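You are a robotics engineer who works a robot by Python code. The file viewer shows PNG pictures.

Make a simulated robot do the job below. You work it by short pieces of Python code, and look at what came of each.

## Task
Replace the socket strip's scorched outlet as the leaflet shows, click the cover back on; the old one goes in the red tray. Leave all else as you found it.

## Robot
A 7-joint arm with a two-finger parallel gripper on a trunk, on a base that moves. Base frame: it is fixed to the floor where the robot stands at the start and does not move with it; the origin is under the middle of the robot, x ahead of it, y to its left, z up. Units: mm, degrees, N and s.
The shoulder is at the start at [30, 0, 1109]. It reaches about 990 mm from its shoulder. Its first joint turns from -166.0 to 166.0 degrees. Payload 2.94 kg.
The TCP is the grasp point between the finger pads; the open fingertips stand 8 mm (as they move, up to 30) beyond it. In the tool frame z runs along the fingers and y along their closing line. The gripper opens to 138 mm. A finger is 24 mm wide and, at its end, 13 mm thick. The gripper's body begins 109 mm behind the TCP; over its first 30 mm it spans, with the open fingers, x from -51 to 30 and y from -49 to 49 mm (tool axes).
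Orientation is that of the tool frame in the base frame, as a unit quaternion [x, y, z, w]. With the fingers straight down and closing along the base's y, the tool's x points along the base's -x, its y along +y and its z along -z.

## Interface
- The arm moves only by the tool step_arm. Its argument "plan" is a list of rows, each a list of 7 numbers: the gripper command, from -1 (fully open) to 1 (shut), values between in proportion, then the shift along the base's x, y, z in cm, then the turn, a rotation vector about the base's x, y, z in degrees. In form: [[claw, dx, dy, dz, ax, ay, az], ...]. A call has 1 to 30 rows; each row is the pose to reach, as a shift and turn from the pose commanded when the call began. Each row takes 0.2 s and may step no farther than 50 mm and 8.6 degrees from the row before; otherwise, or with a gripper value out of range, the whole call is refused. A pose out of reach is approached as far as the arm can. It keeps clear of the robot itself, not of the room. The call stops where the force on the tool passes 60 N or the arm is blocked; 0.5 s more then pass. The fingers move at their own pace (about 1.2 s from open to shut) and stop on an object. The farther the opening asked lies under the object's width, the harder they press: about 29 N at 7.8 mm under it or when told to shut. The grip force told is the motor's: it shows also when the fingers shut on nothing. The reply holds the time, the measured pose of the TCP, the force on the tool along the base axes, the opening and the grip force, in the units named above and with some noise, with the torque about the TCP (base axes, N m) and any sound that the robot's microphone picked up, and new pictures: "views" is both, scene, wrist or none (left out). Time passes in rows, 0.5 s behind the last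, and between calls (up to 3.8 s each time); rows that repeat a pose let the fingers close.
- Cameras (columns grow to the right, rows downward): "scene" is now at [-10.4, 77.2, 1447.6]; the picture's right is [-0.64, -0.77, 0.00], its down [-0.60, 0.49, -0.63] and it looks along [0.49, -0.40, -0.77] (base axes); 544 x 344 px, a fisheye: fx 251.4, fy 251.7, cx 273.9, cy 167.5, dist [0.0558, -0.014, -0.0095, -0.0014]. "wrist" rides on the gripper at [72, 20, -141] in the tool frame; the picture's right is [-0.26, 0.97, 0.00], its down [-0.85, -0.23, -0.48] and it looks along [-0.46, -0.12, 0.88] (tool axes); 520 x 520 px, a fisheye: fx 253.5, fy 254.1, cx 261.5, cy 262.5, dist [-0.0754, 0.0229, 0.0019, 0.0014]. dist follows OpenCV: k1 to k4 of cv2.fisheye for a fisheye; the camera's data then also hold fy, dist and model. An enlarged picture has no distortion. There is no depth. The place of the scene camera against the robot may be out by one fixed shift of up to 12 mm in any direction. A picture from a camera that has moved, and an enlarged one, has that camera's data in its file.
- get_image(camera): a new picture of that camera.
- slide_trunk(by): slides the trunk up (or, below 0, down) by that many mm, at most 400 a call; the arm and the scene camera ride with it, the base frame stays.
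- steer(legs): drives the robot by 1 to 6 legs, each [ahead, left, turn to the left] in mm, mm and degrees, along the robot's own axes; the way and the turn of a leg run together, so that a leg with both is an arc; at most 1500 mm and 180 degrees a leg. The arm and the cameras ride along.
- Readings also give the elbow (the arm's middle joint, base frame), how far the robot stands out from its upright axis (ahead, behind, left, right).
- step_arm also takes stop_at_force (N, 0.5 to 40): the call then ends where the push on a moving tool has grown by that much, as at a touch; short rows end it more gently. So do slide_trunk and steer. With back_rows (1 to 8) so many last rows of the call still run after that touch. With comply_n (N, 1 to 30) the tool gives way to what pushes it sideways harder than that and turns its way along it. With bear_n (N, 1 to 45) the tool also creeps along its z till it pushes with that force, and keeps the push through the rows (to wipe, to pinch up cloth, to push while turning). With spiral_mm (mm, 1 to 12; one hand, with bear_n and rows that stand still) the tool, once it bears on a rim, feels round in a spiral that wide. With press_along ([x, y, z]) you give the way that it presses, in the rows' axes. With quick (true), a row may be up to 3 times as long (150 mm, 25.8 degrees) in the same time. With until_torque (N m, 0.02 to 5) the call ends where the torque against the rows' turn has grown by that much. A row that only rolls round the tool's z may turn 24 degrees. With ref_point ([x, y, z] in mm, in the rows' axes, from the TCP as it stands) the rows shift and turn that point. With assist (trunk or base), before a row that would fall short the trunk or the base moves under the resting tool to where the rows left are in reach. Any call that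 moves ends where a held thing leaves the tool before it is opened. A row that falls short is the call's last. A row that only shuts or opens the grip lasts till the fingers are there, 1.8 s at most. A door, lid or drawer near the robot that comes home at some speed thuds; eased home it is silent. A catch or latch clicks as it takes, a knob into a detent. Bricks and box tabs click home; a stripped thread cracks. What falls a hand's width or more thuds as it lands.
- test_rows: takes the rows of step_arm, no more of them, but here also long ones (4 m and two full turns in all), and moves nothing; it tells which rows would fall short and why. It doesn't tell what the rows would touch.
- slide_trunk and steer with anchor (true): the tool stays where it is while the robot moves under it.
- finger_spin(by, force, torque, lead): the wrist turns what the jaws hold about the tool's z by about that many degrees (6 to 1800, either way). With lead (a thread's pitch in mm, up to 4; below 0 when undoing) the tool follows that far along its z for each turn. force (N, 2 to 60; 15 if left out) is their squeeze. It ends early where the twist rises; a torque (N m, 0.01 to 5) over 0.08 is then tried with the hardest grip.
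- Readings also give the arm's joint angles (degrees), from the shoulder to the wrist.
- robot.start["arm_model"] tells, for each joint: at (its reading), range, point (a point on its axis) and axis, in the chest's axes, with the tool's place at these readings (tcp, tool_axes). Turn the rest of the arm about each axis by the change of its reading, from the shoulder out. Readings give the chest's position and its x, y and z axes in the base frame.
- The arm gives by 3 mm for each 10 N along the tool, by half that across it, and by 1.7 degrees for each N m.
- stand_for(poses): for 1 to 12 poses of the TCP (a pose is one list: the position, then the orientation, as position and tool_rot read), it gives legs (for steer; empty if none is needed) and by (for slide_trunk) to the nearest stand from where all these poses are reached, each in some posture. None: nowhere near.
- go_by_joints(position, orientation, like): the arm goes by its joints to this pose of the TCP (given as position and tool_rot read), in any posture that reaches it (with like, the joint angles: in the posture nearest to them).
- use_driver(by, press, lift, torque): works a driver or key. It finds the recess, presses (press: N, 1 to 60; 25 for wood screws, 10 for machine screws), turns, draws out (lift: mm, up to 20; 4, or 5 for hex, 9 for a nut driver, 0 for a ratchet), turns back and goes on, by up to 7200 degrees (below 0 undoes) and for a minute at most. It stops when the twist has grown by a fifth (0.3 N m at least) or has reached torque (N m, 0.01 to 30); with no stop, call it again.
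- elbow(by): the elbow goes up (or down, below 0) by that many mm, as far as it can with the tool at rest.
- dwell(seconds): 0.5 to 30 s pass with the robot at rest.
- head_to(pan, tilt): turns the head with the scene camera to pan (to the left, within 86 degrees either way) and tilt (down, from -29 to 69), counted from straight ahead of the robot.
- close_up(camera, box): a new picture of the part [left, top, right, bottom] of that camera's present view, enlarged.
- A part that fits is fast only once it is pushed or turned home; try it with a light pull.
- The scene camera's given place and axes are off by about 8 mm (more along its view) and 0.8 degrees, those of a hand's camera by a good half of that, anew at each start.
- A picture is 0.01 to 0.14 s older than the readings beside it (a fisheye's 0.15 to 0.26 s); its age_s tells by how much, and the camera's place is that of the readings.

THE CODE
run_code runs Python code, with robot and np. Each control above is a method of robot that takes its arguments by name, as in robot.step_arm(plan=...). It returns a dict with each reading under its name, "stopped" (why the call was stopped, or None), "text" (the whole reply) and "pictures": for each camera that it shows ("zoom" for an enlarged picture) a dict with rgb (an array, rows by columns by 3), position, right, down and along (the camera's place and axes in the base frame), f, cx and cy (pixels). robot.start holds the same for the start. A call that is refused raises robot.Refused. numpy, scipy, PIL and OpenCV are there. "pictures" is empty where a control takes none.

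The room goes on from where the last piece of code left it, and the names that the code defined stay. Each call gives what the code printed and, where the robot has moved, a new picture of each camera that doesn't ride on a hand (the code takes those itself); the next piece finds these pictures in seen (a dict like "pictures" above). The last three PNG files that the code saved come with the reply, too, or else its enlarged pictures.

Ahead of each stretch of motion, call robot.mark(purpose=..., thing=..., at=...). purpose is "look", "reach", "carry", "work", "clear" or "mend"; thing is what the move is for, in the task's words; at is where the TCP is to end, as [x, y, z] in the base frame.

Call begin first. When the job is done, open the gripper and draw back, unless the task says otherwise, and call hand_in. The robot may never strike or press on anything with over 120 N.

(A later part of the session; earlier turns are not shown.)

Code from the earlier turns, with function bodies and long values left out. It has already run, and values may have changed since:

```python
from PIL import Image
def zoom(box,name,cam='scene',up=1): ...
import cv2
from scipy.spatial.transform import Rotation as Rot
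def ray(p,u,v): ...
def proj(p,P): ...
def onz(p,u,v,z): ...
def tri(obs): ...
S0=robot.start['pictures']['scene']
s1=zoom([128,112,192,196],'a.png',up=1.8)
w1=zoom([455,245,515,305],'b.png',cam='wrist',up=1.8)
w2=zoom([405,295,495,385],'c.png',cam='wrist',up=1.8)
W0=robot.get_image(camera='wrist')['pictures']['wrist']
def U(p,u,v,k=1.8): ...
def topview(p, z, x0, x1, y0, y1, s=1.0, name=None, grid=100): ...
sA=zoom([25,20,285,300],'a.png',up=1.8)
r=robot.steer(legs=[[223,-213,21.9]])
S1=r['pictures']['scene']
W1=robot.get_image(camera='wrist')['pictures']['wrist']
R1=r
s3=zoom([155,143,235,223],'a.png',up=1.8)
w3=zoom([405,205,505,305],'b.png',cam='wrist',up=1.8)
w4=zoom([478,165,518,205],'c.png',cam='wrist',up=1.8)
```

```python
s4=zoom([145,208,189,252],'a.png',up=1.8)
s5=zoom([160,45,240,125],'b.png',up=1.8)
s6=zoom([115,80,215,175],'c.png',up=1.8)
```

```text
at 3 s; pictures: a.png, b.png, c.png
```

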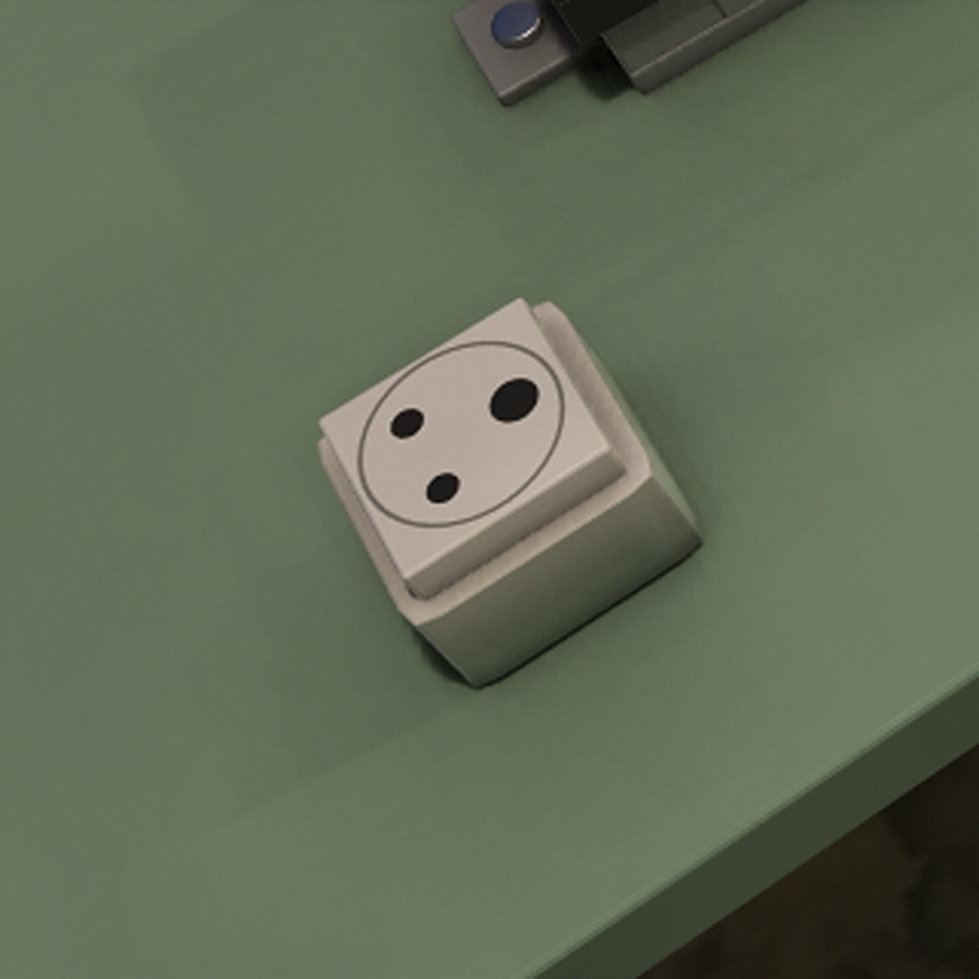

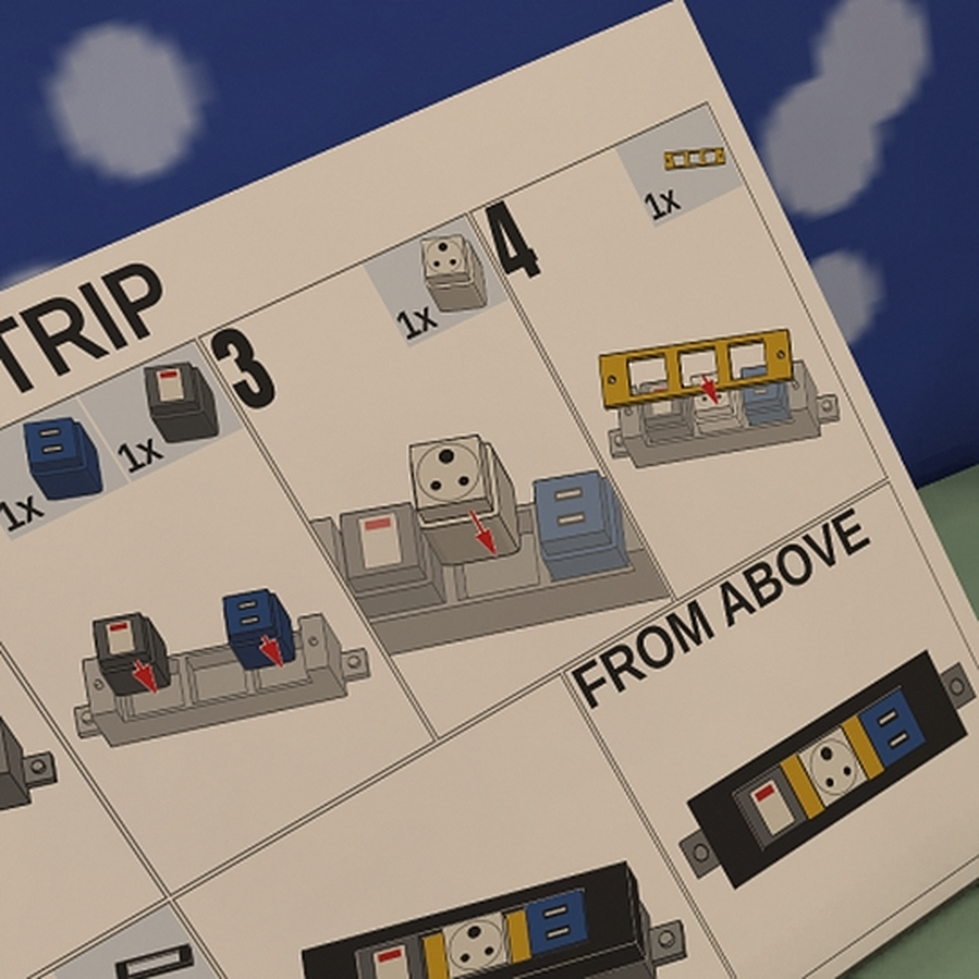

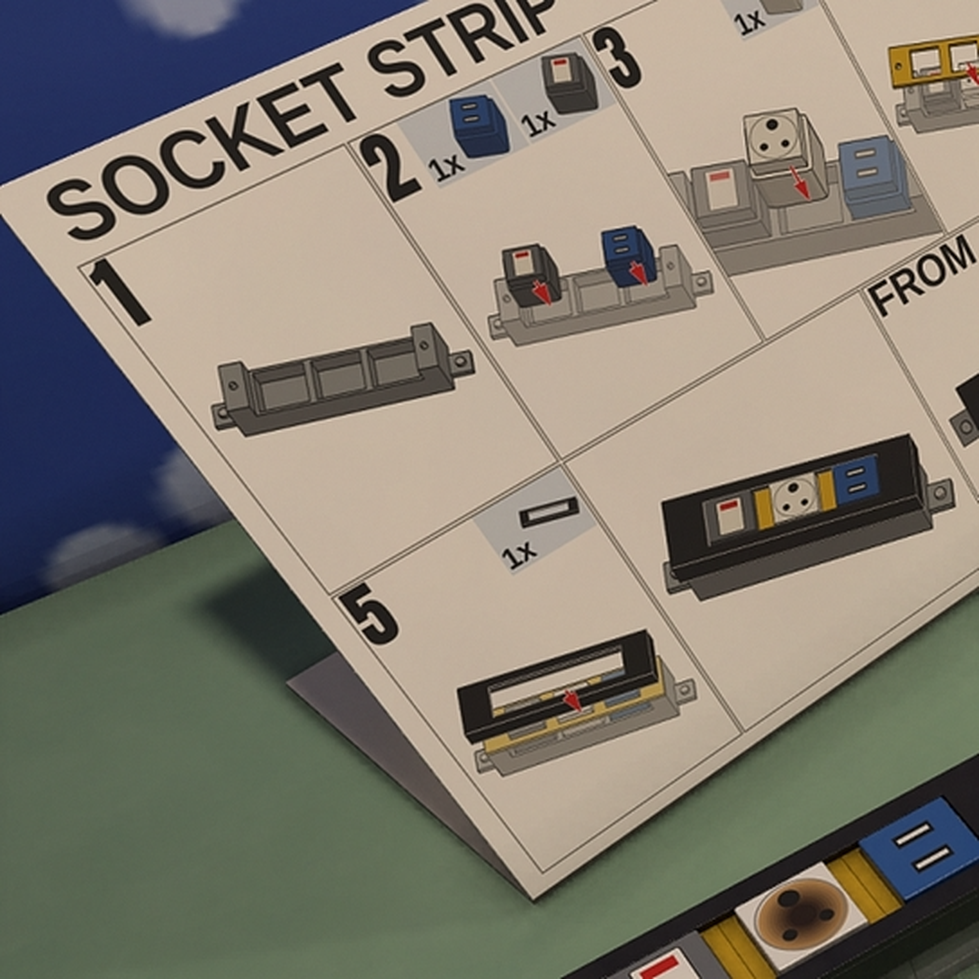

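```python
from scipy.optimize import least_squares
OBS=[]  # (name, cam, pic, u, v)
def add(name,cam,p,u,v,k=1.8):
    OBS.append((name,cam,p,(u+0.5)/k-0.5,(v+0.5)/k-0.5))
for p,cam,d in [
 (s1,'s',dict(nb=(412,756),n1=(388,807),n2=(348,787),nA=(391,712),nB=(494,767),nC=(391,860),nD=(290,803),cFL=(341,567),cRL=(196,490),cRR=(679,102),cFR=(813,157),ob=(497,301),o1=(516,332),o2=(551,302),bFR=(724,201),bRR=(638,164),cFLb=(358,598))),
 (w1,'w',dict(nb=(425,503),n1=(493,455),n2=(497,492),nA=(393,559),nB=(378,474),nC=(541,404),nD=(549,493),cFL=(321,728),cRL=(343,835),cFLb=(259,686))),
 (w2,'w',dict(ob=(305,426),bFR=(129,453),bRR=(151,493))),
 (s3,'s',dict(cFL=(184,683),cRL=(85,524),cRR=(778,151),cFR=(895,281),ob=(483,369),o1=(485,422),o2=(538,393),bFR=(770,305),bRR=(700,226),cFLb=(203,720),cFRb=(897,316))),
 (s4,'s',dict(nb=(514,400),n1=(443,488),n2=(407,423),nA=(521,298),nB=(610,446),nC=(408,576),nD=(320,423))),
 (w3,'w',dict(cFL=(814,327),cRL=(734,502),cFR=(72,485),ob=(404,524),o1=(443,475),o2=(390,486),bFR=(175,499),cFLb=(741,311),cFRb=(42,467))),
 (w4,'w',dict(nb=(754,845),n1=(805,815),n2=(786,852),nA=(712,889),nB=(751,807),nC=(849,781),nD=(801,868))),
 ]:
    for n,(u,v) in d.items(): add(n,cam,p,u,v)
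CAL={'s':np.zeros(6),'w':np.zeros(6)}
def corr(p,cam,c=None):
    c=CAL[cam] if c is None else c
    M=np.stack([p['right'],p['down'],p['along']],1)
    q=dict(p); q['position']=p['position']+M@c[:3]
    M2=M@Rot.from_rotvec(np.radians(c[3:])).as_matrix()
    q['right'],q['down'],q['along']=M2.T
    return q
def BA(extra=None,verbose=True):
    names=sorted({o[0] for o in OBS}); names=[n for n in names if sum(o[0]==n for o in OBS)>1]
    ob=[o for o in OBS if o[0] in names]
    X0=np.array([tri([(corr(o[2],o[1]),o[3],o[4]) for o in ob if o[0]==n])[0] for n in names])
    keys=sorted({(o[1],)+tuple(np.round(o[2]['position']/6)) for o in ob})
    def f(x):
        c={'s':x[:6],'w':x[6:12]}; X=x[12:].reshape(-1,3); res=[]
        for n,cam,p,u,v in ob:
            o,d=ray(corr(p,cam,c[cam]),u,v); res+=list(np.cross(X[names.index(n)]-o,d)/0.5)
        res+=list(c['s']/np.array([8,8,10,.6,.6,.6]))+list(c['w']/np.array([3,3,4,.35,.35,.35]))
        if extra: res+=list(extra(c,dict(zip(names,X))))
        return np.array(res)
    sol=least_squares(f,np.r_[CAL['s'],CAL['w'],X0.ravel()],loss='soft_l1')
    CAL['s'],CAL['w']=sol.x[:6],sol.x[6:12]
    P=dict(zip(names,sol.x[12:].reshape(-1,3)))
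    rr=np.linalg.norm(f(sol.x)[:3*len(ob)].reshape(-1,3),axis=1)*0.5
    if verbose:
        print(CAL,'rms',rr.mean(),rr.max())
        for n in names: print(n,P[n],np.round([e for e,o in zip(rr,ob) if o[0]==n],1))
    return P
P=BA()
```

```text
{'s': array([ 4.76, 12.41, 15.81, -0.12, -0.09, -0.72]), 'w': array([ 0.5 , -1.11, -6.51, -0.22,  0.42, -0.2 ])} rms 0.34862728254241837 2.5081988303539515
bFR [715.08 -73.27 850.33] [0.7 0.9 0.4 0.3]
bRR [748.37 -59.1  851.22] [0.1 0.2 0.2]
cFL [639.23  81.29 848.4 ] [1.5 0.6 0.5 0.5]
cFLb [639.65  82.   831.63] [0.7 0.3 1.  0.2]
cFR [ 715.52 -106.83  849.51] [1.4 0.4 0.3]
cFRb [ 716.66 -105.61  833.1 ] [0.1 0.1]
cRL [693.5  103.93 849.17] [0.2 0.1 0.2 0.2]
cRR [771.2  -83.62 850.26] [0. 0.]
n1 [549.96 102.7  841.4 ] [0.5 0.2 0.2 0.5]
n2 [563.97 108.76 841.4 ] [0.2 0.2 0.1 0.2]
nA [582.6   89.88 841.28] [0.1 0.2 0.2 0.3]
nB [549.79  75.66 840.65] [2.5 0.3 0.5 0.3]
nC [535.58 108.81 840.7 ] [1.6 0.2 0.3 0.2]
nD [568.61 123.17 841.04] [0.3 0.2 0.2 0.1]
nb [563.31  91.22 841.32] [0.3 0.2 0.1 0.1]
o1 [696.4    3.66 851.13] [0. 0. 0.]
o2 [702.06 -10.38 851.36] [0.3 0.1 0.1]
ob [714.     2.73 851.08] [0.1 0.2 0.3 0.2]
at 3 s; pictures: none, as the robot has not moved
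```

```python
def Rtool(psi):
    a=np.radians(psi); x=np.array([np.cos(a),np.sin(a),0]); z=np.array([0,0,-1.]); return Rot.from_matrix(np.stack([x,np.cross(z,x),z],1))
def claw(g): return float(np.clip(1-g/69,-1,1))
def pose_now(n=6):
    ps=[];qs=[]
    for i in range(n):
        q=robot.get_image(camera='wrist'); p=q['pictures']['wrist']
        ps.append(p['position']); qs.append(np.stack([p['right'],p['down'],p['along']],1))
    return np.array(ps),qs,q
ps,qs,q=pose_now(3); print(ps,q.keys(),q['text'])
print(R1['tool_rot'],R1['position'])
ST={'p':np.array(R1['position'],float),'R':Rot.from_quat(R1['tool_rot']),'c':-1.0}
LOG=[]
def rows_for(way,vmax=42,wmax=7.5,ease=True,minrows=2):
    # way: list of (pos, Rot, claw); smooth flowing path through the points
    P=[ST['p']]+[np.array(w[0],float) for w in way]; Rs=[ST['R']]+[w[1] for w in way]; C=[ST['c']]+[w[2] for w in way]
    L=[max(np.linalg.norm(P[i+1]-P[i])/vmax,np.degrees((Rs[i+1]*Rs[i].inv()).magnitude())/wmax,1e-3) for i in range(len(way))]
    T=np.r_[0,np.cumsum(L)]
    n=max(minrows,int(np.ceil(T[-1]+(2 if ease else 0))))
    if ease and n>=3:
        w=np.ones(n); w[0]=w[-1]=0.35
        if n>=5: w[1]=w[-2]=0.75
    else: w=np.ones(n)
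    s=np.cumsum(w)/w.sum()*T[-1]
    rows=[]
    for t in s:
        i=min(np.searchsorted(T,t-1e-9)-1,len(way)-1); i=max(i,0); a=(t-T[i])/(T[i+1]-T[i])
        p=P[i]+a*(P[i+1]-P[i]); R=Rot.from_rotvec(a*(Rs[i+1]*Rs[i].inv()).as_rotvec())*Rs[i]; c=C[i]+a*(C[i+1]-C[i])
        rows.append([float(c)]+list((p-ST['p'])/10)+list(np.degrees((R*ST['R'].inv()).as_rotvec())))
    return [[float(v) for v in r] for r in rows]
def run(rows,**kw):
    r=robot.step_arm(plan=rows,**kw); LOG.append(r)
    l=rows[-1]
    if r['stopped'] is None:
        ST['p']=ST['p']+np.array(l[1:4])*10; ST['R']=Rot.from_rotvec(np.radians(l[4:7]))*ST['R']
    else:
        ST['p']=np.array(r['position'],float)
    ST['c']=l[0]
    show(r); return r
def yaw(q):
    M=Rot.from_quat(q).as_matrix(); return np.degrees(np.arctan2(M[1,0],M[0,0])),np.degrees(M[:2,2])
def show(r):
    print('t',r['time_s'],'pos',r['position'],'cmd',ST['p'],'yaw',yaw(r['tool_rot']),'F',r['force'],'T',r['ft_torque'],'gap',r['finger_gap'],'grip',r['grasp_force'],'stop',r['stopped'])
    for k in r:
        if 'sound' in k or 'heard' in k: print(k,r[k])
    ex=[l for l in r['text'].split('\n') if l.split(':')[0] not in R1]
    if ex: print(ex)
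PSI=-67.9
rows=rows_for([([705,-1,925],Rtool(PSI),claw(88))])
print(len(rows)); print(robot.test_rows(plan=rows)['text'])
robot.mark(purpose='reach',thing='cover',at=[705,-1,925])
r=run(rows,views='wrist'); print(r['text'])
W2=robot.get_image(camera='wrist')['pictures']['wrist']
Image.fromarray(W2['rgb']).resize((1040,1040),Image.LANCZOS).save('a.png')
```

```text
[[ 618.5 -336.6 1103.4]
 [ 618.5 -336.6 1103.4]
 [ 618.5 -336.6 1103.4]] dict_keys(['stopped', 'text', 'taken', 'pictures']) taken
[-0.195, 0.981, 0.001, 0.0] [692.9, -326.1, 963.7]
14
every row is in reach
t 6.1 pos [707.0, -3.5, 924.4] cmd [705.  -1. 925.] yaw (np.float64(-67.66581150972108), array([0.03, 0.25])) F [0.6, -0.5, -0.5] T [0.01, 0.01, -0.01] gap 87.6 grip 0.1 stop None
["joints allow a turn about the tool's z of: [320.0, -130.0]"]
time_s: 6.1
position: [707.0, -3.5, 924.4]
tool_rot: [0.831, -0.557, -0.001, -0.002]
force: [0.6, -0.5, -0.5]
ft_torque: [0.01, 0.01, -0.01]
finger_gap: 87.6
grasp_force: 0.1
joint angles: [26.6, 26.5, 28.7, 112.0, -17.1, 45.6, -78.1]
elbow: [475.1, -148.6, 1417.3]
joints allow a turn about the tool's z of: [320.0, -130.0]
trunk travel left (down, up): [-329.0, 125.0]
robot x, y, heading: [257.1, -161.6, 22.4]
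stands out: [542.0, 283.0, 283.0, 283.0]
chest position: [259.2, -163.4, 1108.6]
chest axes: [[0.9241, 0.3821, 0.0], [-0.3821, 0.9241, 0.0], [0.0, 0.0, 1.0]]
head pan, tilt: [-39.7, 50.8]
at 6 s; pictures: scene, a.png
```

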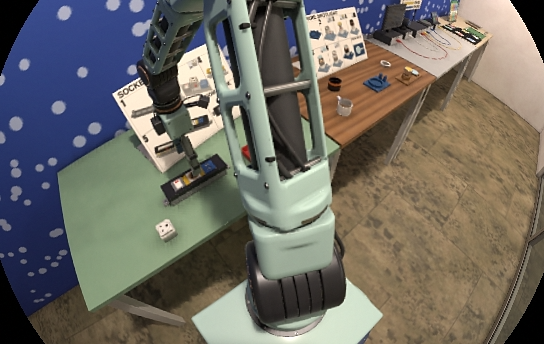

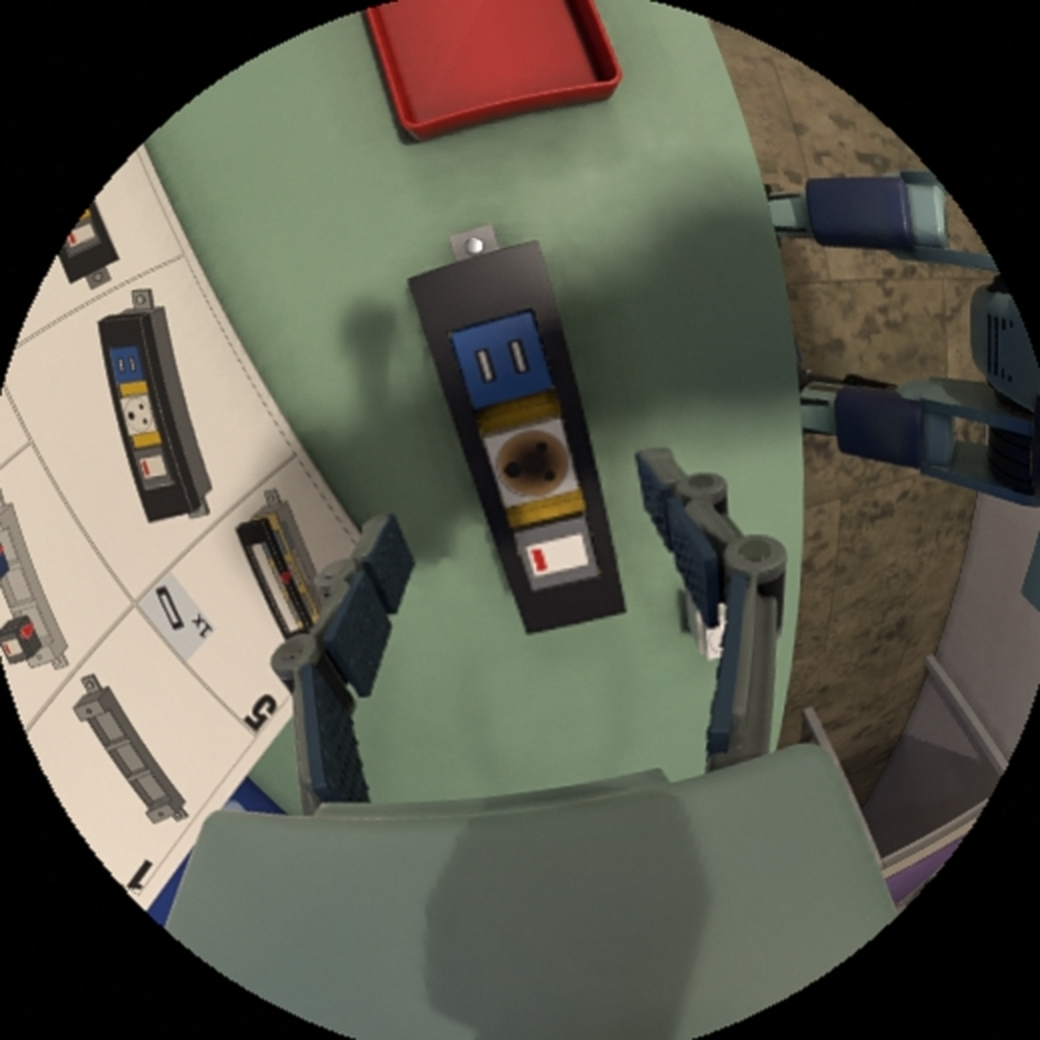

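```python
R2=r
w5=zoom([195,105,305,215],'a.png',cam='wrist',up=1.8)
w6=zoom([228,205,348,325],'b.png',cam='wrist',up=1.8)
s7=zoom([160,135,235,210],'c.png',up=1.8)
```

```text
at 6 s; pictures: a.png, b.png, c.png
```

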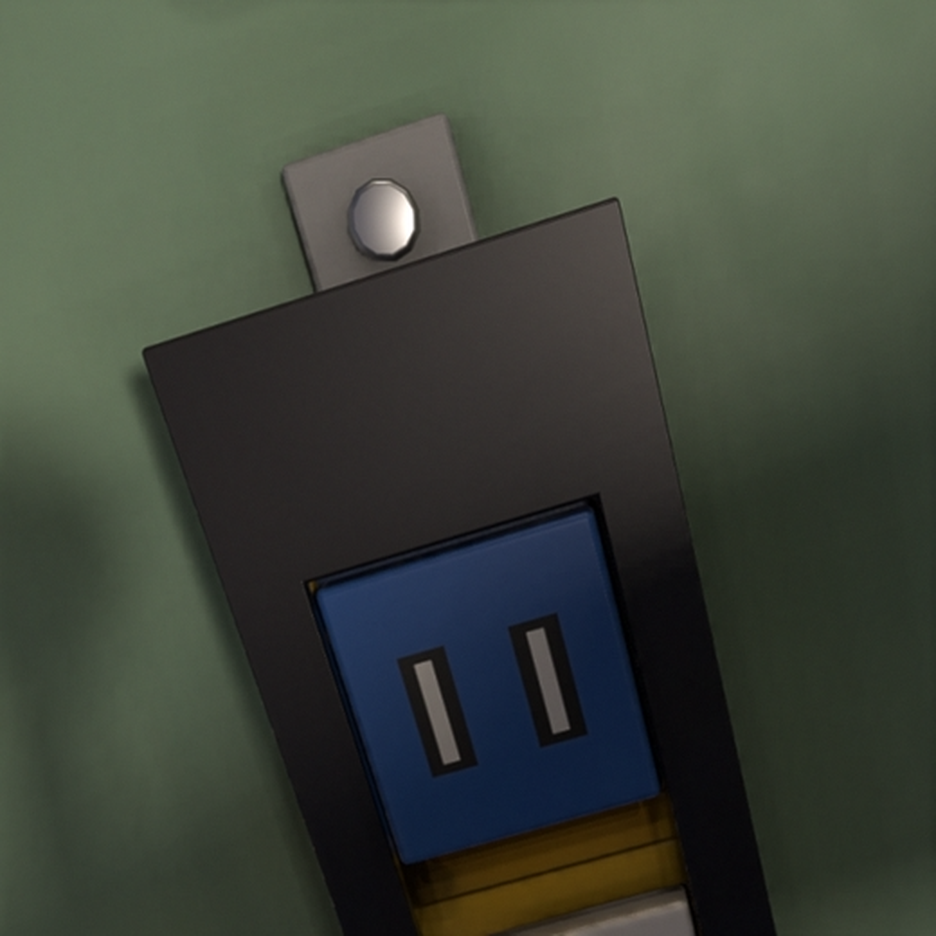

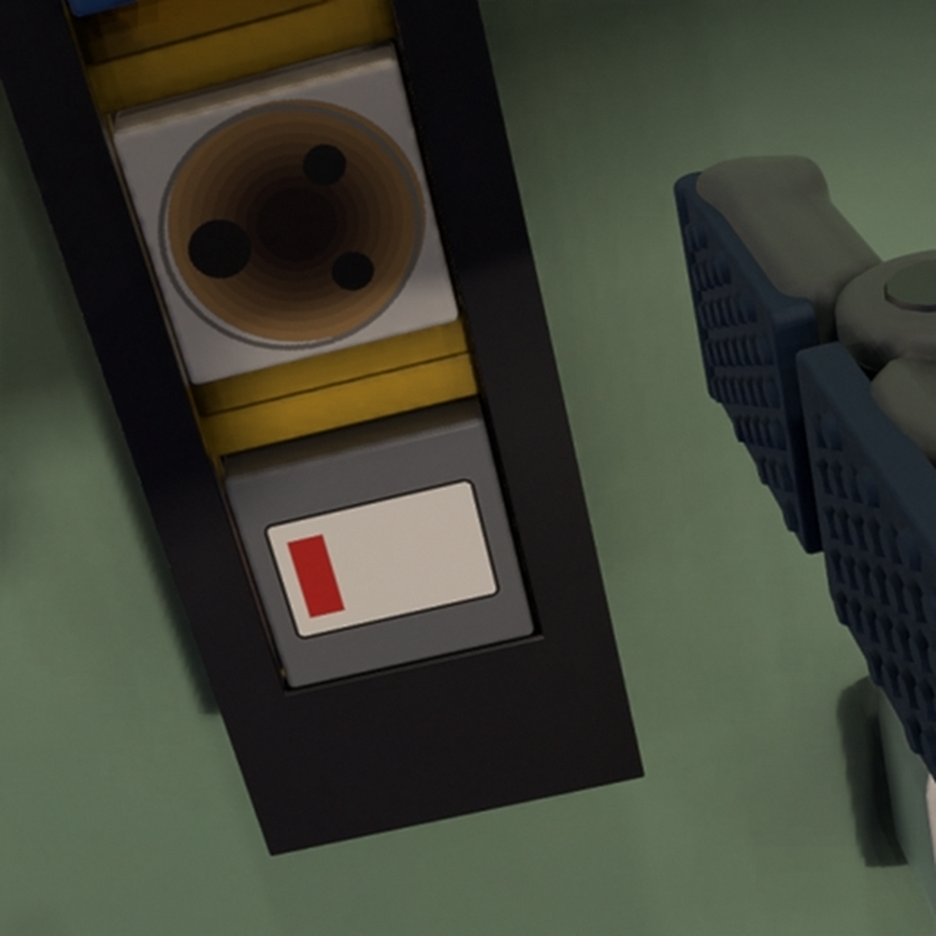

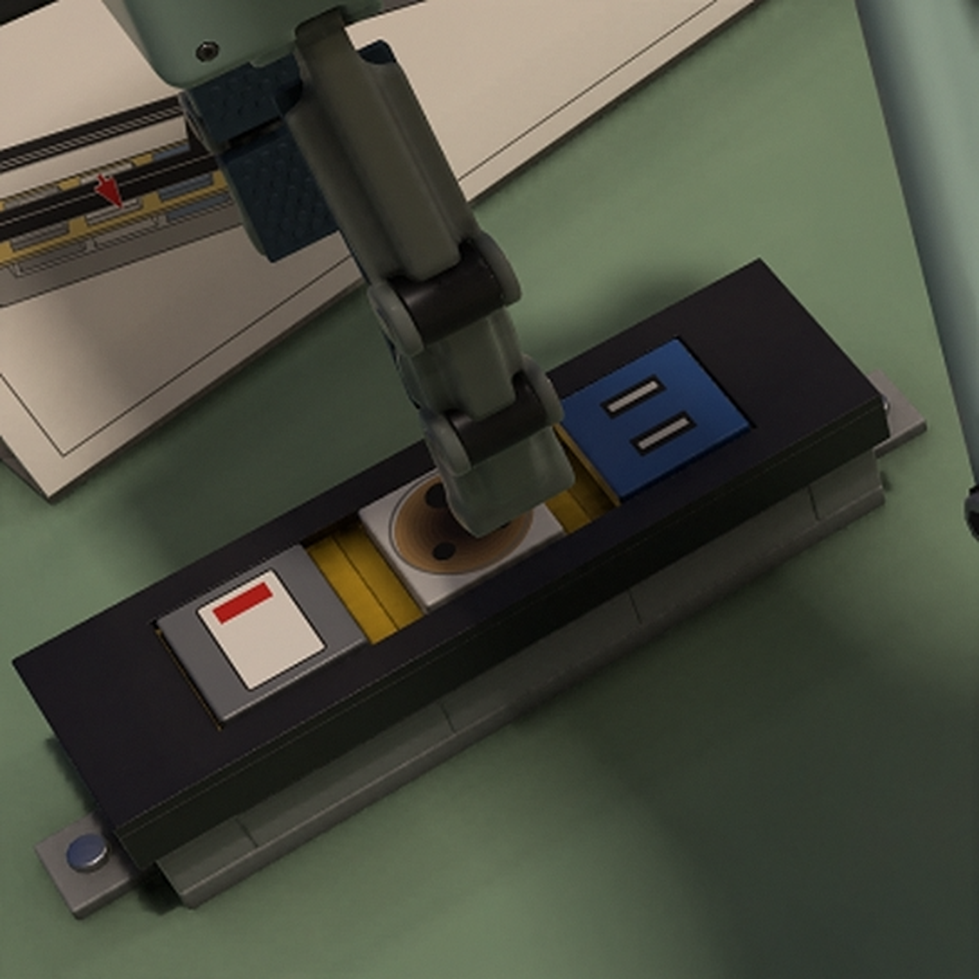

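```python
w7=zoom([150,245,230,325],'a.png',cam='wrist',up=1.8)
w8=zoom([300,215,380,295],'b.png',cam='wrist',up=1.8)
s8=zoom([170,140,214,184],'c.png',up=1.8)
```

```text
at 6 s; pictures: a.png, b.png, c.png
```

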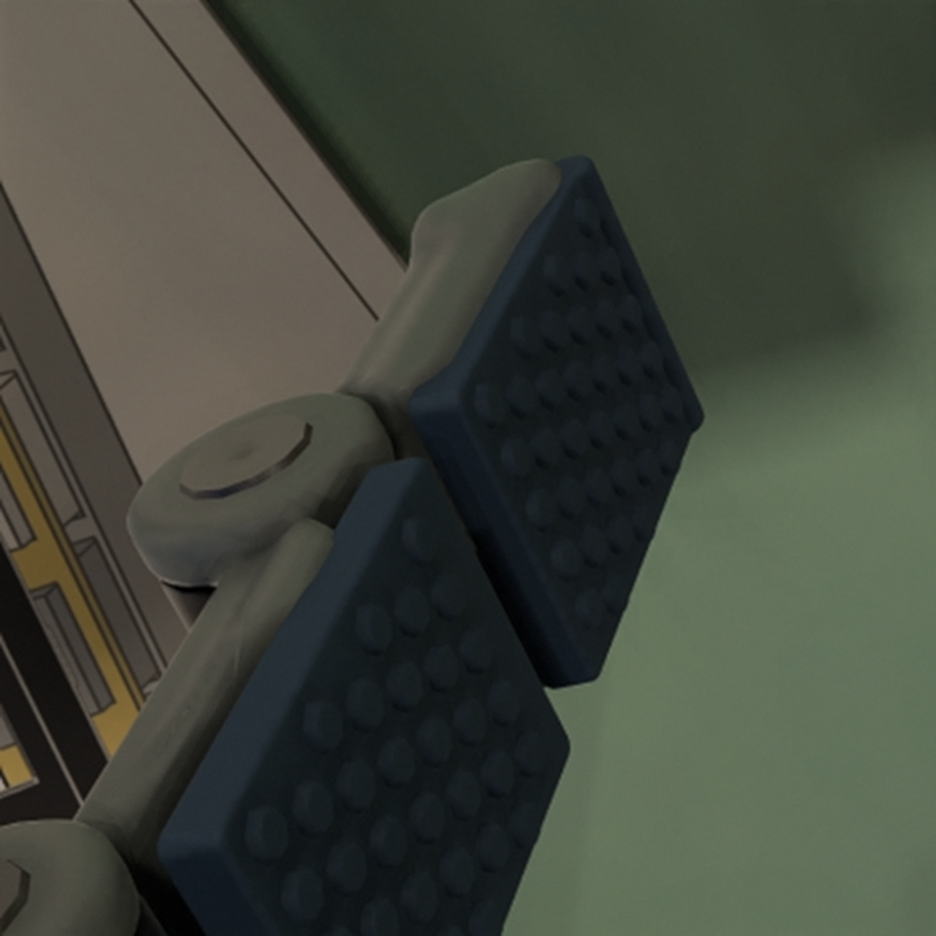

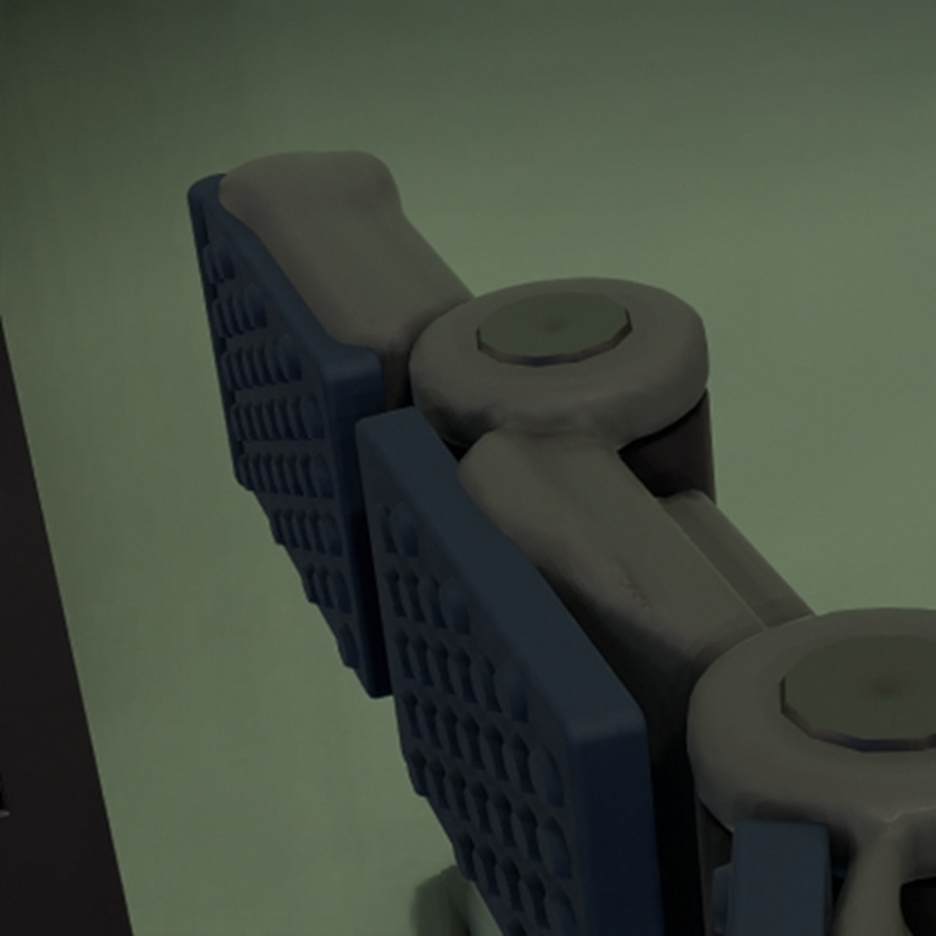

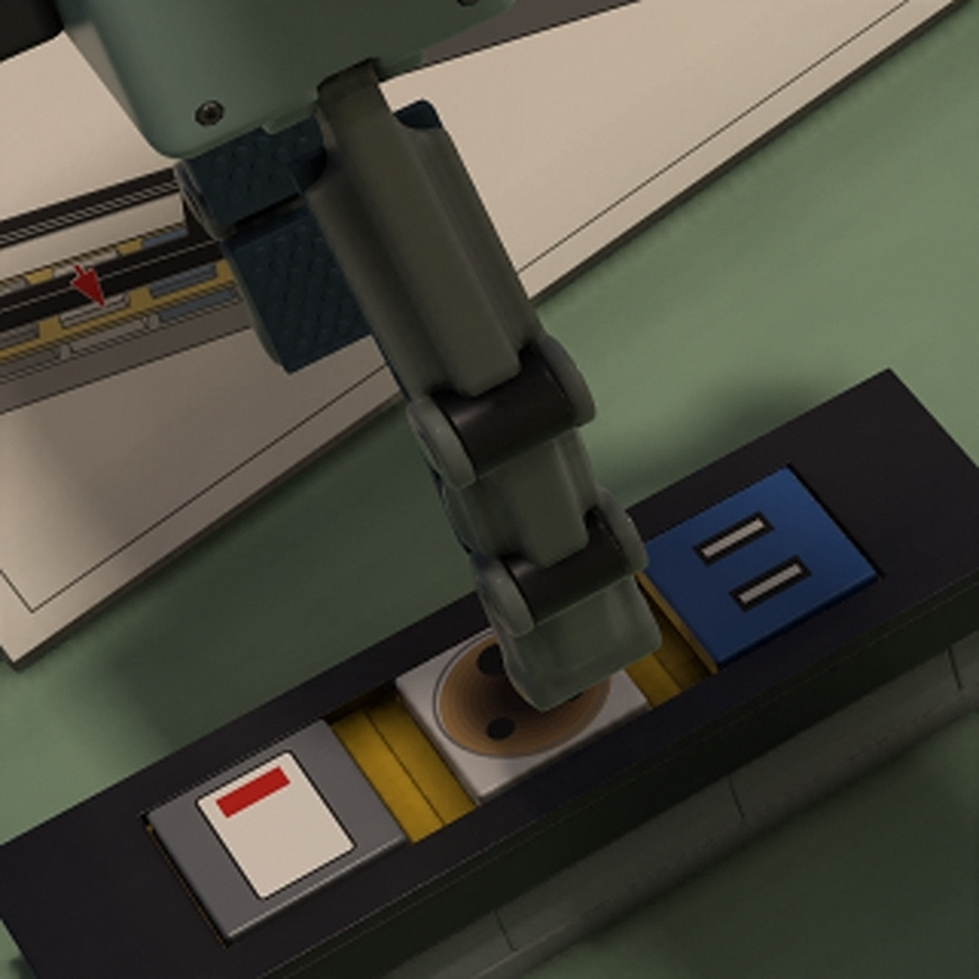

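```python
def camM(p): return np.stack([p['right'],p['down'],p['along']],1)
for rr_,w in [(robot.start,W0),(R1,W1),(R2,W2)]:
    Rm=Rot.from_quat(rr_['tool_rot']).as_matrix()
    print(Rm.T@(w['position']-np.array(rr_['position'])), np.round(Rm.T@camM(w),4).T.tolist())
az,ti=np.radians(15.2),np.radians(28.5)
al=np.array([-np.sin(ti)*np.cos(az),-np.sin(ti)*np.sin(az),np.cos(ti)]); ri=np.array([-np.sin(az),np.cos(az),0])
MM=np.stack([ri,np.cross(al,ri),al],1); MP=np.array([72,19.6,-141.])
def tcp_of(p):
    Rm=camM(p)@MM.T; return p['position']-Rm@MP,Rm
for w in (W0,W1,W2): 
    t,Rm=tcp_of(w); print(t,yaw(Rot.from_matrix(Rm).as_quat()))
for p,cam,d in [
 (w5,'w',dict(cRR=(143,351),cFR=(619,198),bRR=(316,591),bFR=(593,508),tRR=(282,168),tFR=(445,114),u1=(437,712),u2=(548,680))),
 (w6,'w',dict(cRL=(271,855),cFL=(644,776),ob=(219,248),o1=(353,271),o2=(325,164),r1=(287,543),r2=(324,535),r3=(344,609),r4=(309,617))),
 (s7,'s',dict(cRL=(12,661),cFL=(115,829),cRR=(760,258),cFR=(883,395),u1=(633,396),u2=(663,436),r1=(212,611),r2=(266,581),r3=(274,596),r4=(220,626),tFR=(927,421),o1=(444,551))),
 (w3,'w',dict(u1=(230,556),u2=(237,516),r1=(560,499),r2=(607,492),r3=(612,475),r4=(565,483))),
 ]:
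    for n,(u,v) in d.items(): add(n,cam,p,u,v)
# red mark order: r1 rear-right ... fix correspondences
OBS=[o for o in OBS if o[0] not in('r1','r2','r3','r4')]
for p,cam,d in [(w6,'w',dict(rRR=(287,543),rFR=(324,535),rFL=(344,609),rRL=(309,617))),
 (s7,'s',dict(rRL=(212,611),rRR=(266,581),rFR=(274,596),rFL=(220,626))),
 (w3,'w',dict(rRR=(560,499),rRL=(607,492),rFL=(612,475),rFR=(565,483)))]:
    for n,(u,v) in d.items(): add(n,cam,p,u,v)
FING=[(w7,'w',590,157,1,-1),(w7,'w',704,420,-1,-1),(w8,'w',188,187,1,1),(w8,'w',238,484,-1,1),(s8,'s',288,372,-1,-1)]
t2,Rm2=tcp_of(W2)
def fing_res(c,ret=False):
    # unknown: half width, half gap, tip z
    A=[];b=[]
    for p,cam,u,v,sx,sy in FING:
        o,d=ray(corr(p,cam,c[cam]),(u+.5)/1.8-.5,(v+.5)/1.8-.5); o=Rm2.T@(o-t2); d=Rm2.T@d
        M=np.eye(3)-np.outer(d,d); A.append(M@np.diag([sx,sy,1])); b.append(M@o)
    A=np.vstack(A+[np.array([[0,0.6,0]])]); b=np.r_[np.concatenate(b),0.6*44.2]
    x=np.linalg.lstsq(A,b,rcond=None)[0]
    if ret: return x,A@x-b
    return (A@x-b)/0.3
P=BA(extra=lambda c,X: fing_res(c))
print(fing_res(CAL,True))
```

```text
[  71.4   19.1 -141.1] [[-0.2615, 0.9652, 0.0009], [-0.8483, -0.2294, -0.4772], [-0.4604, -0.1255, 0.8788]]
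[  72.71   19.03 -139.69] [[-0.2621, 0.965, 0.0018], [-0.8487, -0.2296, -0.4765], [-0.4595, -0.1264, 0.8792]]
[  72.81   19.02 -140.53] [[-0.2632, 0.9648, -0.0009], [-0.8482, -0.2318, -0.4763], [-0.4597, -0.1245, 0.8793]]
[ 338.09 -317.56  962.6 ] (np.float64(-179.95881777393043), array([-0.01, -0.05]))
[ 692.41 -327.14  962.32] (np.float64(-157.50831722532357), array([-0.05,  0.01]))
[707.81  -4.18 923.85] (np.float64(-67.72181209751398), array([-0.01,  0.19]))
{'s': array([ 5.35, 11.97,  8.49, -0.08, -0.05, -0.26]), 'w': array([  0.82,  -1.74, -19.19,  -0.15,   0.2 ,   0.16])} rms 0.3895104465674633 2.5636165783855196
bFR [710.67 -73.52 859.82] [0.8 0.4 0.1 0.2 0.4]
bRR [744.28 -59.69 860.62] [0.2 0.8 0.6 0.3]
cFL [635.74  80.93 858.89] [1.8 0.3 0.9 0.1 0.3 0.9]
cFLb [636.    81.68 841.8 ] [0.8 0.4 1.  0.2]
cFR [ 711.67 -106.63  858.58] [1.  1.3 0.9 0.9 0.7]
cFRb [ 712.07 -105.64  841.97] [0.1 0.1]
cRL [690.17 103.09 859.35] [0.3 0.2 0.1 0.3 0.1 0.6]
cRR [766.   -84.02 860.35] [0.2 0.4 0.5 0.2]
n1 [546.45 102.82 851.8 ] [0.4 0.2 0.2 0.6]
n2 [560.46 108.76 851.8 ] [0.2 0.3 0.2 0.3]
nA [578.96  89.84 851.59] [0.3 0.3 0.3 0.4]
nB [546.02  75.81 851.05] [2.6 0.2 0.6 0.2]
nC [532.06 108.99 851.17] [1.7 0.1 0.6 0.2]
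nD [565.21 123.1  851.46] [0.3 0.3 0.1 0.1]
nb [559.68  91.29 851.69] [0.2 0.3 0.1 0.2]
o1 [692.31   3.16 861.03] [0.1 0.3 0.1 0.1 0.4]
o2 [697.89 -10.82 861.06] [0.4 0.3 0.1 0.2]
ob [709.91   2.07 860.92] [0.2 0.5 0.1 0.3 0.1]
rFL [685.79  55.43 860.86] [0.2 0.1 0.1]
rFR [690.37  42.81 861.31] [0.2 0.3 0.4]
rRL [690.76  57.   861.44] [0.2 0.3 0.5]
rRR [695.36  44.4  861.76] [0.2 0.1 0.2]
tFR [ 735.44 -115.99  817.71] [0.7 0.5]
u1 [727.75 -46.55 861.41] [0.1 0.1 0.2]
u2 [713.77 -51.96 860.56] [0.3 0.2 0.2]
(array([11.97, 45.76,  8.59]), array([-0.  , -0.22, -0.07, -0.25,  0.08, -0.08,  0.08, -0.34,  0.09,
        0.04, -0.26,  0.07,  0.28,  0.08,  0.06,  0.93]))
at 6 s; pictures: none, as the robot has not moved
```

```python
def vkey(cam,p): return (cam,)+tuple(np.round(p['position'],1))
def BA2(extra=None,obs=None,verbose=True,wprior=(3,3,6,.35,.35,.35)):
    obs=OBS if obs is None else obs
    names=sorted({o[0] for o in obs}); names=[n for n in names if sum(o[0]==n for o in obs)>1]
    ob=[o for o in obs if o[0] in names]
    X0=np.array([tri([(corr(o[2],o[1]),o[3],o[4]) for o in ob if o[0]==n])[0] for n in names])
    keys=sorted({vkey(o[1],o[2]) for o in ob}); nk=len(keys)
    loc=[]
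    for n,cam,p,u,v in ob:
        o,d=ray(p,u,v); loc.append(camM(p).T@d)
    loc=np.array(loc); Ms=np.array([camM(o[2]) for o in ob]); Os=np.array([o[2]['position'] for o in ob])
    ki=np.array([keys.index(vkey(o[1],o[2])) for o in ob]); ni=np.array([names.index(o[0]) for o in ob]); ci=np.array([o[1]=='w' for o in ob]).astype(int)
    def f(x):
        C=x[:12].reshape(2,6); V=x[12:12+6*nk].reshape(-1,6); X=x[12+6*nk:].reshape(-1,3)
        c=C[ci]+V[ki]
        o=Os+np.einsum('nij,nj->ni',Ms,c[:,:3]); d=np.einsum('nij,nj->ni',Ms,Rot.from_rotvec(np.radians(c[:,3:])).apply(loc))
        D=X[ni]-o; sg=0.12+np.linalg.norm(D,axis=1)*0.0004
        res=[(np.cross(D,d)/sg[:,None]).ravel(),C[0]/np.array([8,8,12,.6,.6,.6]),C[1]/np.array(wprior),(V/np.array([.5,.5,.5,.08,.08,.08])).ravel()]
        if extra: res.append(np.array(extra({'s':C[0],'w':C[1]},dict(zip(names,X)))))
        return np.concatenate(res)
    sol=least_squares(f,np.r_[CAL['s'],CAL['w'],np.zeros(6*nk),X0.ravel()],loss='soft_l1',f_scale=2)
    CAL['s'],CAL['w']=sol.x[:6],sol.x[6:12]
    P=dict(zip(names,sol.x[12+6*nk:].reshape(-1,3)))
    cov=np.linalg.inv(sol.jac.T@sol.jac); sd=np.sqrt(np.diag(cov))
    rr=np.linalg.norm(f(sol.x)[:3*len(ob)].reshape(-1,3),axis=1)
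    print(CAL,'sd',sd[:12],'cost',sol.cost)
    print('views',[(k[0],np.round(v,2).tolist()) for k,v in zip(keys,sol.x[12:12+6*nk].reshape(-1,6))])
    if verbose:
        for i,n in enumerate(names): print(n,P[n],sd[12+6*nk+3*i:][:3],np.round([e for e,o in zip(rr,ob) if o[0]==n],1))
    return P
def level(X): 
    z=np.array([X[k][2] for k in ('cFL','cFR','cRL','cRR')]); return list((z-z.mean())/0.2)
OBS=[o for o in OBS if not(o[2] is s1 and o[0] in('nB','nC','cFL'))]
print('no fingers'); P=BA2(extra=lambda c,X: level(X),verbose=False); print(P['ob'],P['cFL'],fing_res(CAL,True))
print('fingers'); P=BA2(extra=lambda c,X: level(X)+list(fing_res(c))); print(fing_res(CAL,True))
print('nominal wrist'); 
FINGall=FING; FING=FINGall[:4]; print(fing_res({'w':np.zeros(6)},True)); FING=FINGall
```

```text
no fingers
{'s': array([ 6.26, 10.76, 10.98, -0.43, -0.08, -0.4 ]), 'w': array([  1.72,  -1.69, -15.17,   0.37,   0.04,   0.15])} sd [3.1  4.17 4.66 0.18 0.24 0.19 1.12 2.61 4.99 0.14 0.12 0.17] cost 37.47045466503563
views [('s', [0.06, -0.06, 0.08, 0.02, 0.02, -0.01]), ('s', [-0.08, -0.0, 0.07, 0.01, -0.01, 0.0]), ('s', [0.04, 0.1, -0.14, -0.03, -0.0, -0.0]), ('w', [0.08, 0.06, -0.31, -0.05, 0.09, -0.02]), ('w', [-0.01, 0.01, 0.18, 0.02, -0.03, -0.03]), ('w', [-0.03, -0.11, 0.05, 0.04, -0.05, 0.06])]
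[709.88   2.48 854.47] [635.71  81.48 852.77] (array([11.98, 45.54, 12.73]), array([ 0.42, -0.33,  0.06,  0.04, -0.08,  0.01,  0.55, -0.78,  0.34,
        0.35, -0.64,  0.29,  0.58, -0.55, -0.64,  0.8 ]))
fingers
{'s': array([ 7.31,  9.66, 10.76, -0.41, -0.14, -0.4 ]), 'w': array([  1.09,  -1.8 , -15.11,   0.32,   0.06,   0.14])} sd [2.98 4.07 4.44 0.18 0.23 0.15 0.41 2.59 4.86 0.13 0.11 0.1 ] cost 42.7400535209613
views [('s', [0.07, 0.11, 0.06, -0.04, 0.02, -0.03]), ('s', [-0.09, 0.15, 0.09, -0.04, -0.02, -0.01]), ('s', [0.03, 0.23, -0.11, -0.08, -0.01, -0.02]), ('w', [0.14, 0.14, -0.25, -0.05, 0.1, -0.0]), ('w', [0.02, 0.22, 0.16, -0.0, -0.03, -0.01]), ('w', [-0.02, -0.24, -0.24, 0.06, -0.05, 0.06])]
bFR [711.13 -73.41 853.56] [0.56 0.52 5.57] [1.8 1.6 1.  1.2 0.5]
bRR [745.13 -59.5  853.84] [0.61 0.57 5.6 ] [0.5 0.7 0.8 0.1]
cFL [636.17  81.43 852.83] [0.61 0.64 5.55] [0.8 1.9 0.5 0.6 1. ]
cFLb [636.29  82.22 835.66] [0.66 0.67 5.55] [1.4 0.7 2.  0.4]
cFR [ 711.96 -106.67  852.59] [0.58 0.51 5.56] [1.3 2.3 2.8 1.8 1. ]
cFRb [ 712.48 -105.8   836.16] [0.66 0.66 5.58] [0.1 0. ]
cRL [690.8  103.89 852.75] [0.65 0.71 5.56] [0.4 0.3 0.6 0.4 0.1 0.6]
cRR [767.44 -84.01 852.78] [0.64 0.59 5.57] [0.3 0.4 0.3 0.3]
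n1 [546.42 103.14 846.41] [0.65 0.68 5.52] [0.5 0.3 0.6 1. ]
n2 [560.55 109.19 846.27] [0.66 0.69 5.52] [0.3 0.4 0.2 0.2]
nA [579.06  90.2  846.  ] [0.64 0.66 5.53] [0.6 0.4 0.7 0.5]
nB [546.35  76.52 845.67] [0.63 0.7  5.52] [0.7 0.8 0.1]
nC [532.22 109.29 846.14] [0.67 0.76 5.52] [0.7 0.5 0.3]
nD [565.37 123.66 845.81] [0.68 0.71 5.53] [0.3 0.2 0.4 0.3]
nb [559.75  91.67 846.19] [0.64 0.66 5.52] [0.2 0.2 0.1 0.1]
o1 [692.72   3.39 854.82] [0.56 0.57 5.55] [0.4 0.4 0.2 0.3 0.2]
o2 [698.34 -10.67 854.9 ] [0.56 0.57 5.56] [0.6 0.1 0.1 0.3]
ob [710.41   2.38 854.56] [0.57 0.59 5.57] [0.6 1.  1.  0.6 0.2]
rFL [686.26  55.96 854.3 ] [0.6  0.69 5.57] [0.4 0.5 0.5]
rFR [690.85  43.54 854.61] [0.59 0.68 5.57] [0.6 0.7 0.8]
rRL [691.25  57.47 855.01] [0.61 0.71 5.58] [0.6 1.4 1.6]
rRR [695.9   45.19 855.04] [0.59 0.69 5.57] [0.7 0.9 0.3]
tFR [ 736.14 -116.6   810.43] [0.66 0.61 5.66] [0.1 0.1]
u1 [728.3  -46.52 854.96] [0.57 0.57 5.58] [0.4 0.3 0.4]
u2 [714.2  -52.15 854.56] [0.56 0.56 5.57] [0.8 1.4 0.8]
(array([11.8 , 45.48, 12.04]), array([-0.08,  0.01, -0.01, -0.23,  0.23, -0.01,  0.09, -0.22,  0.08,
        0.14, -0.08,  0.1 ,  0.1 , -0.1 , -0.1 ,  0.77]))
nominal wrist
(array([10.47, 40.75,  5.29]), array([-0.22,  0.7 ,  0.22, -0.32,  0.91,  0.22, -0.09,  1.4 , -0.22,
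        0.01,  1.47, -0.18, -2.07]))
at 6 s; pictures: none, as the robot has not moved
```

```python
def crop(p,box,k,name,gain=1.0):
    im=Image.fromarray(np.clip(p['rgb'].astype(float)*gain,0,255).astype(np.uint8)).crop(box); im=im.resize((im.width*k,im.height*k),Image.BICUBIC); im.save(name)
avg=dict(W1)
crop(W1,(135,260,195,320),15,'a.png',1.8)
crop(W0,(335,210,395,270),15,'b.png',1.8)
crop(W0,(135,260,195,320),15,'c.png',1.8)
```

```text
at 6 s; pictures: a.png, b.png, c.png
```

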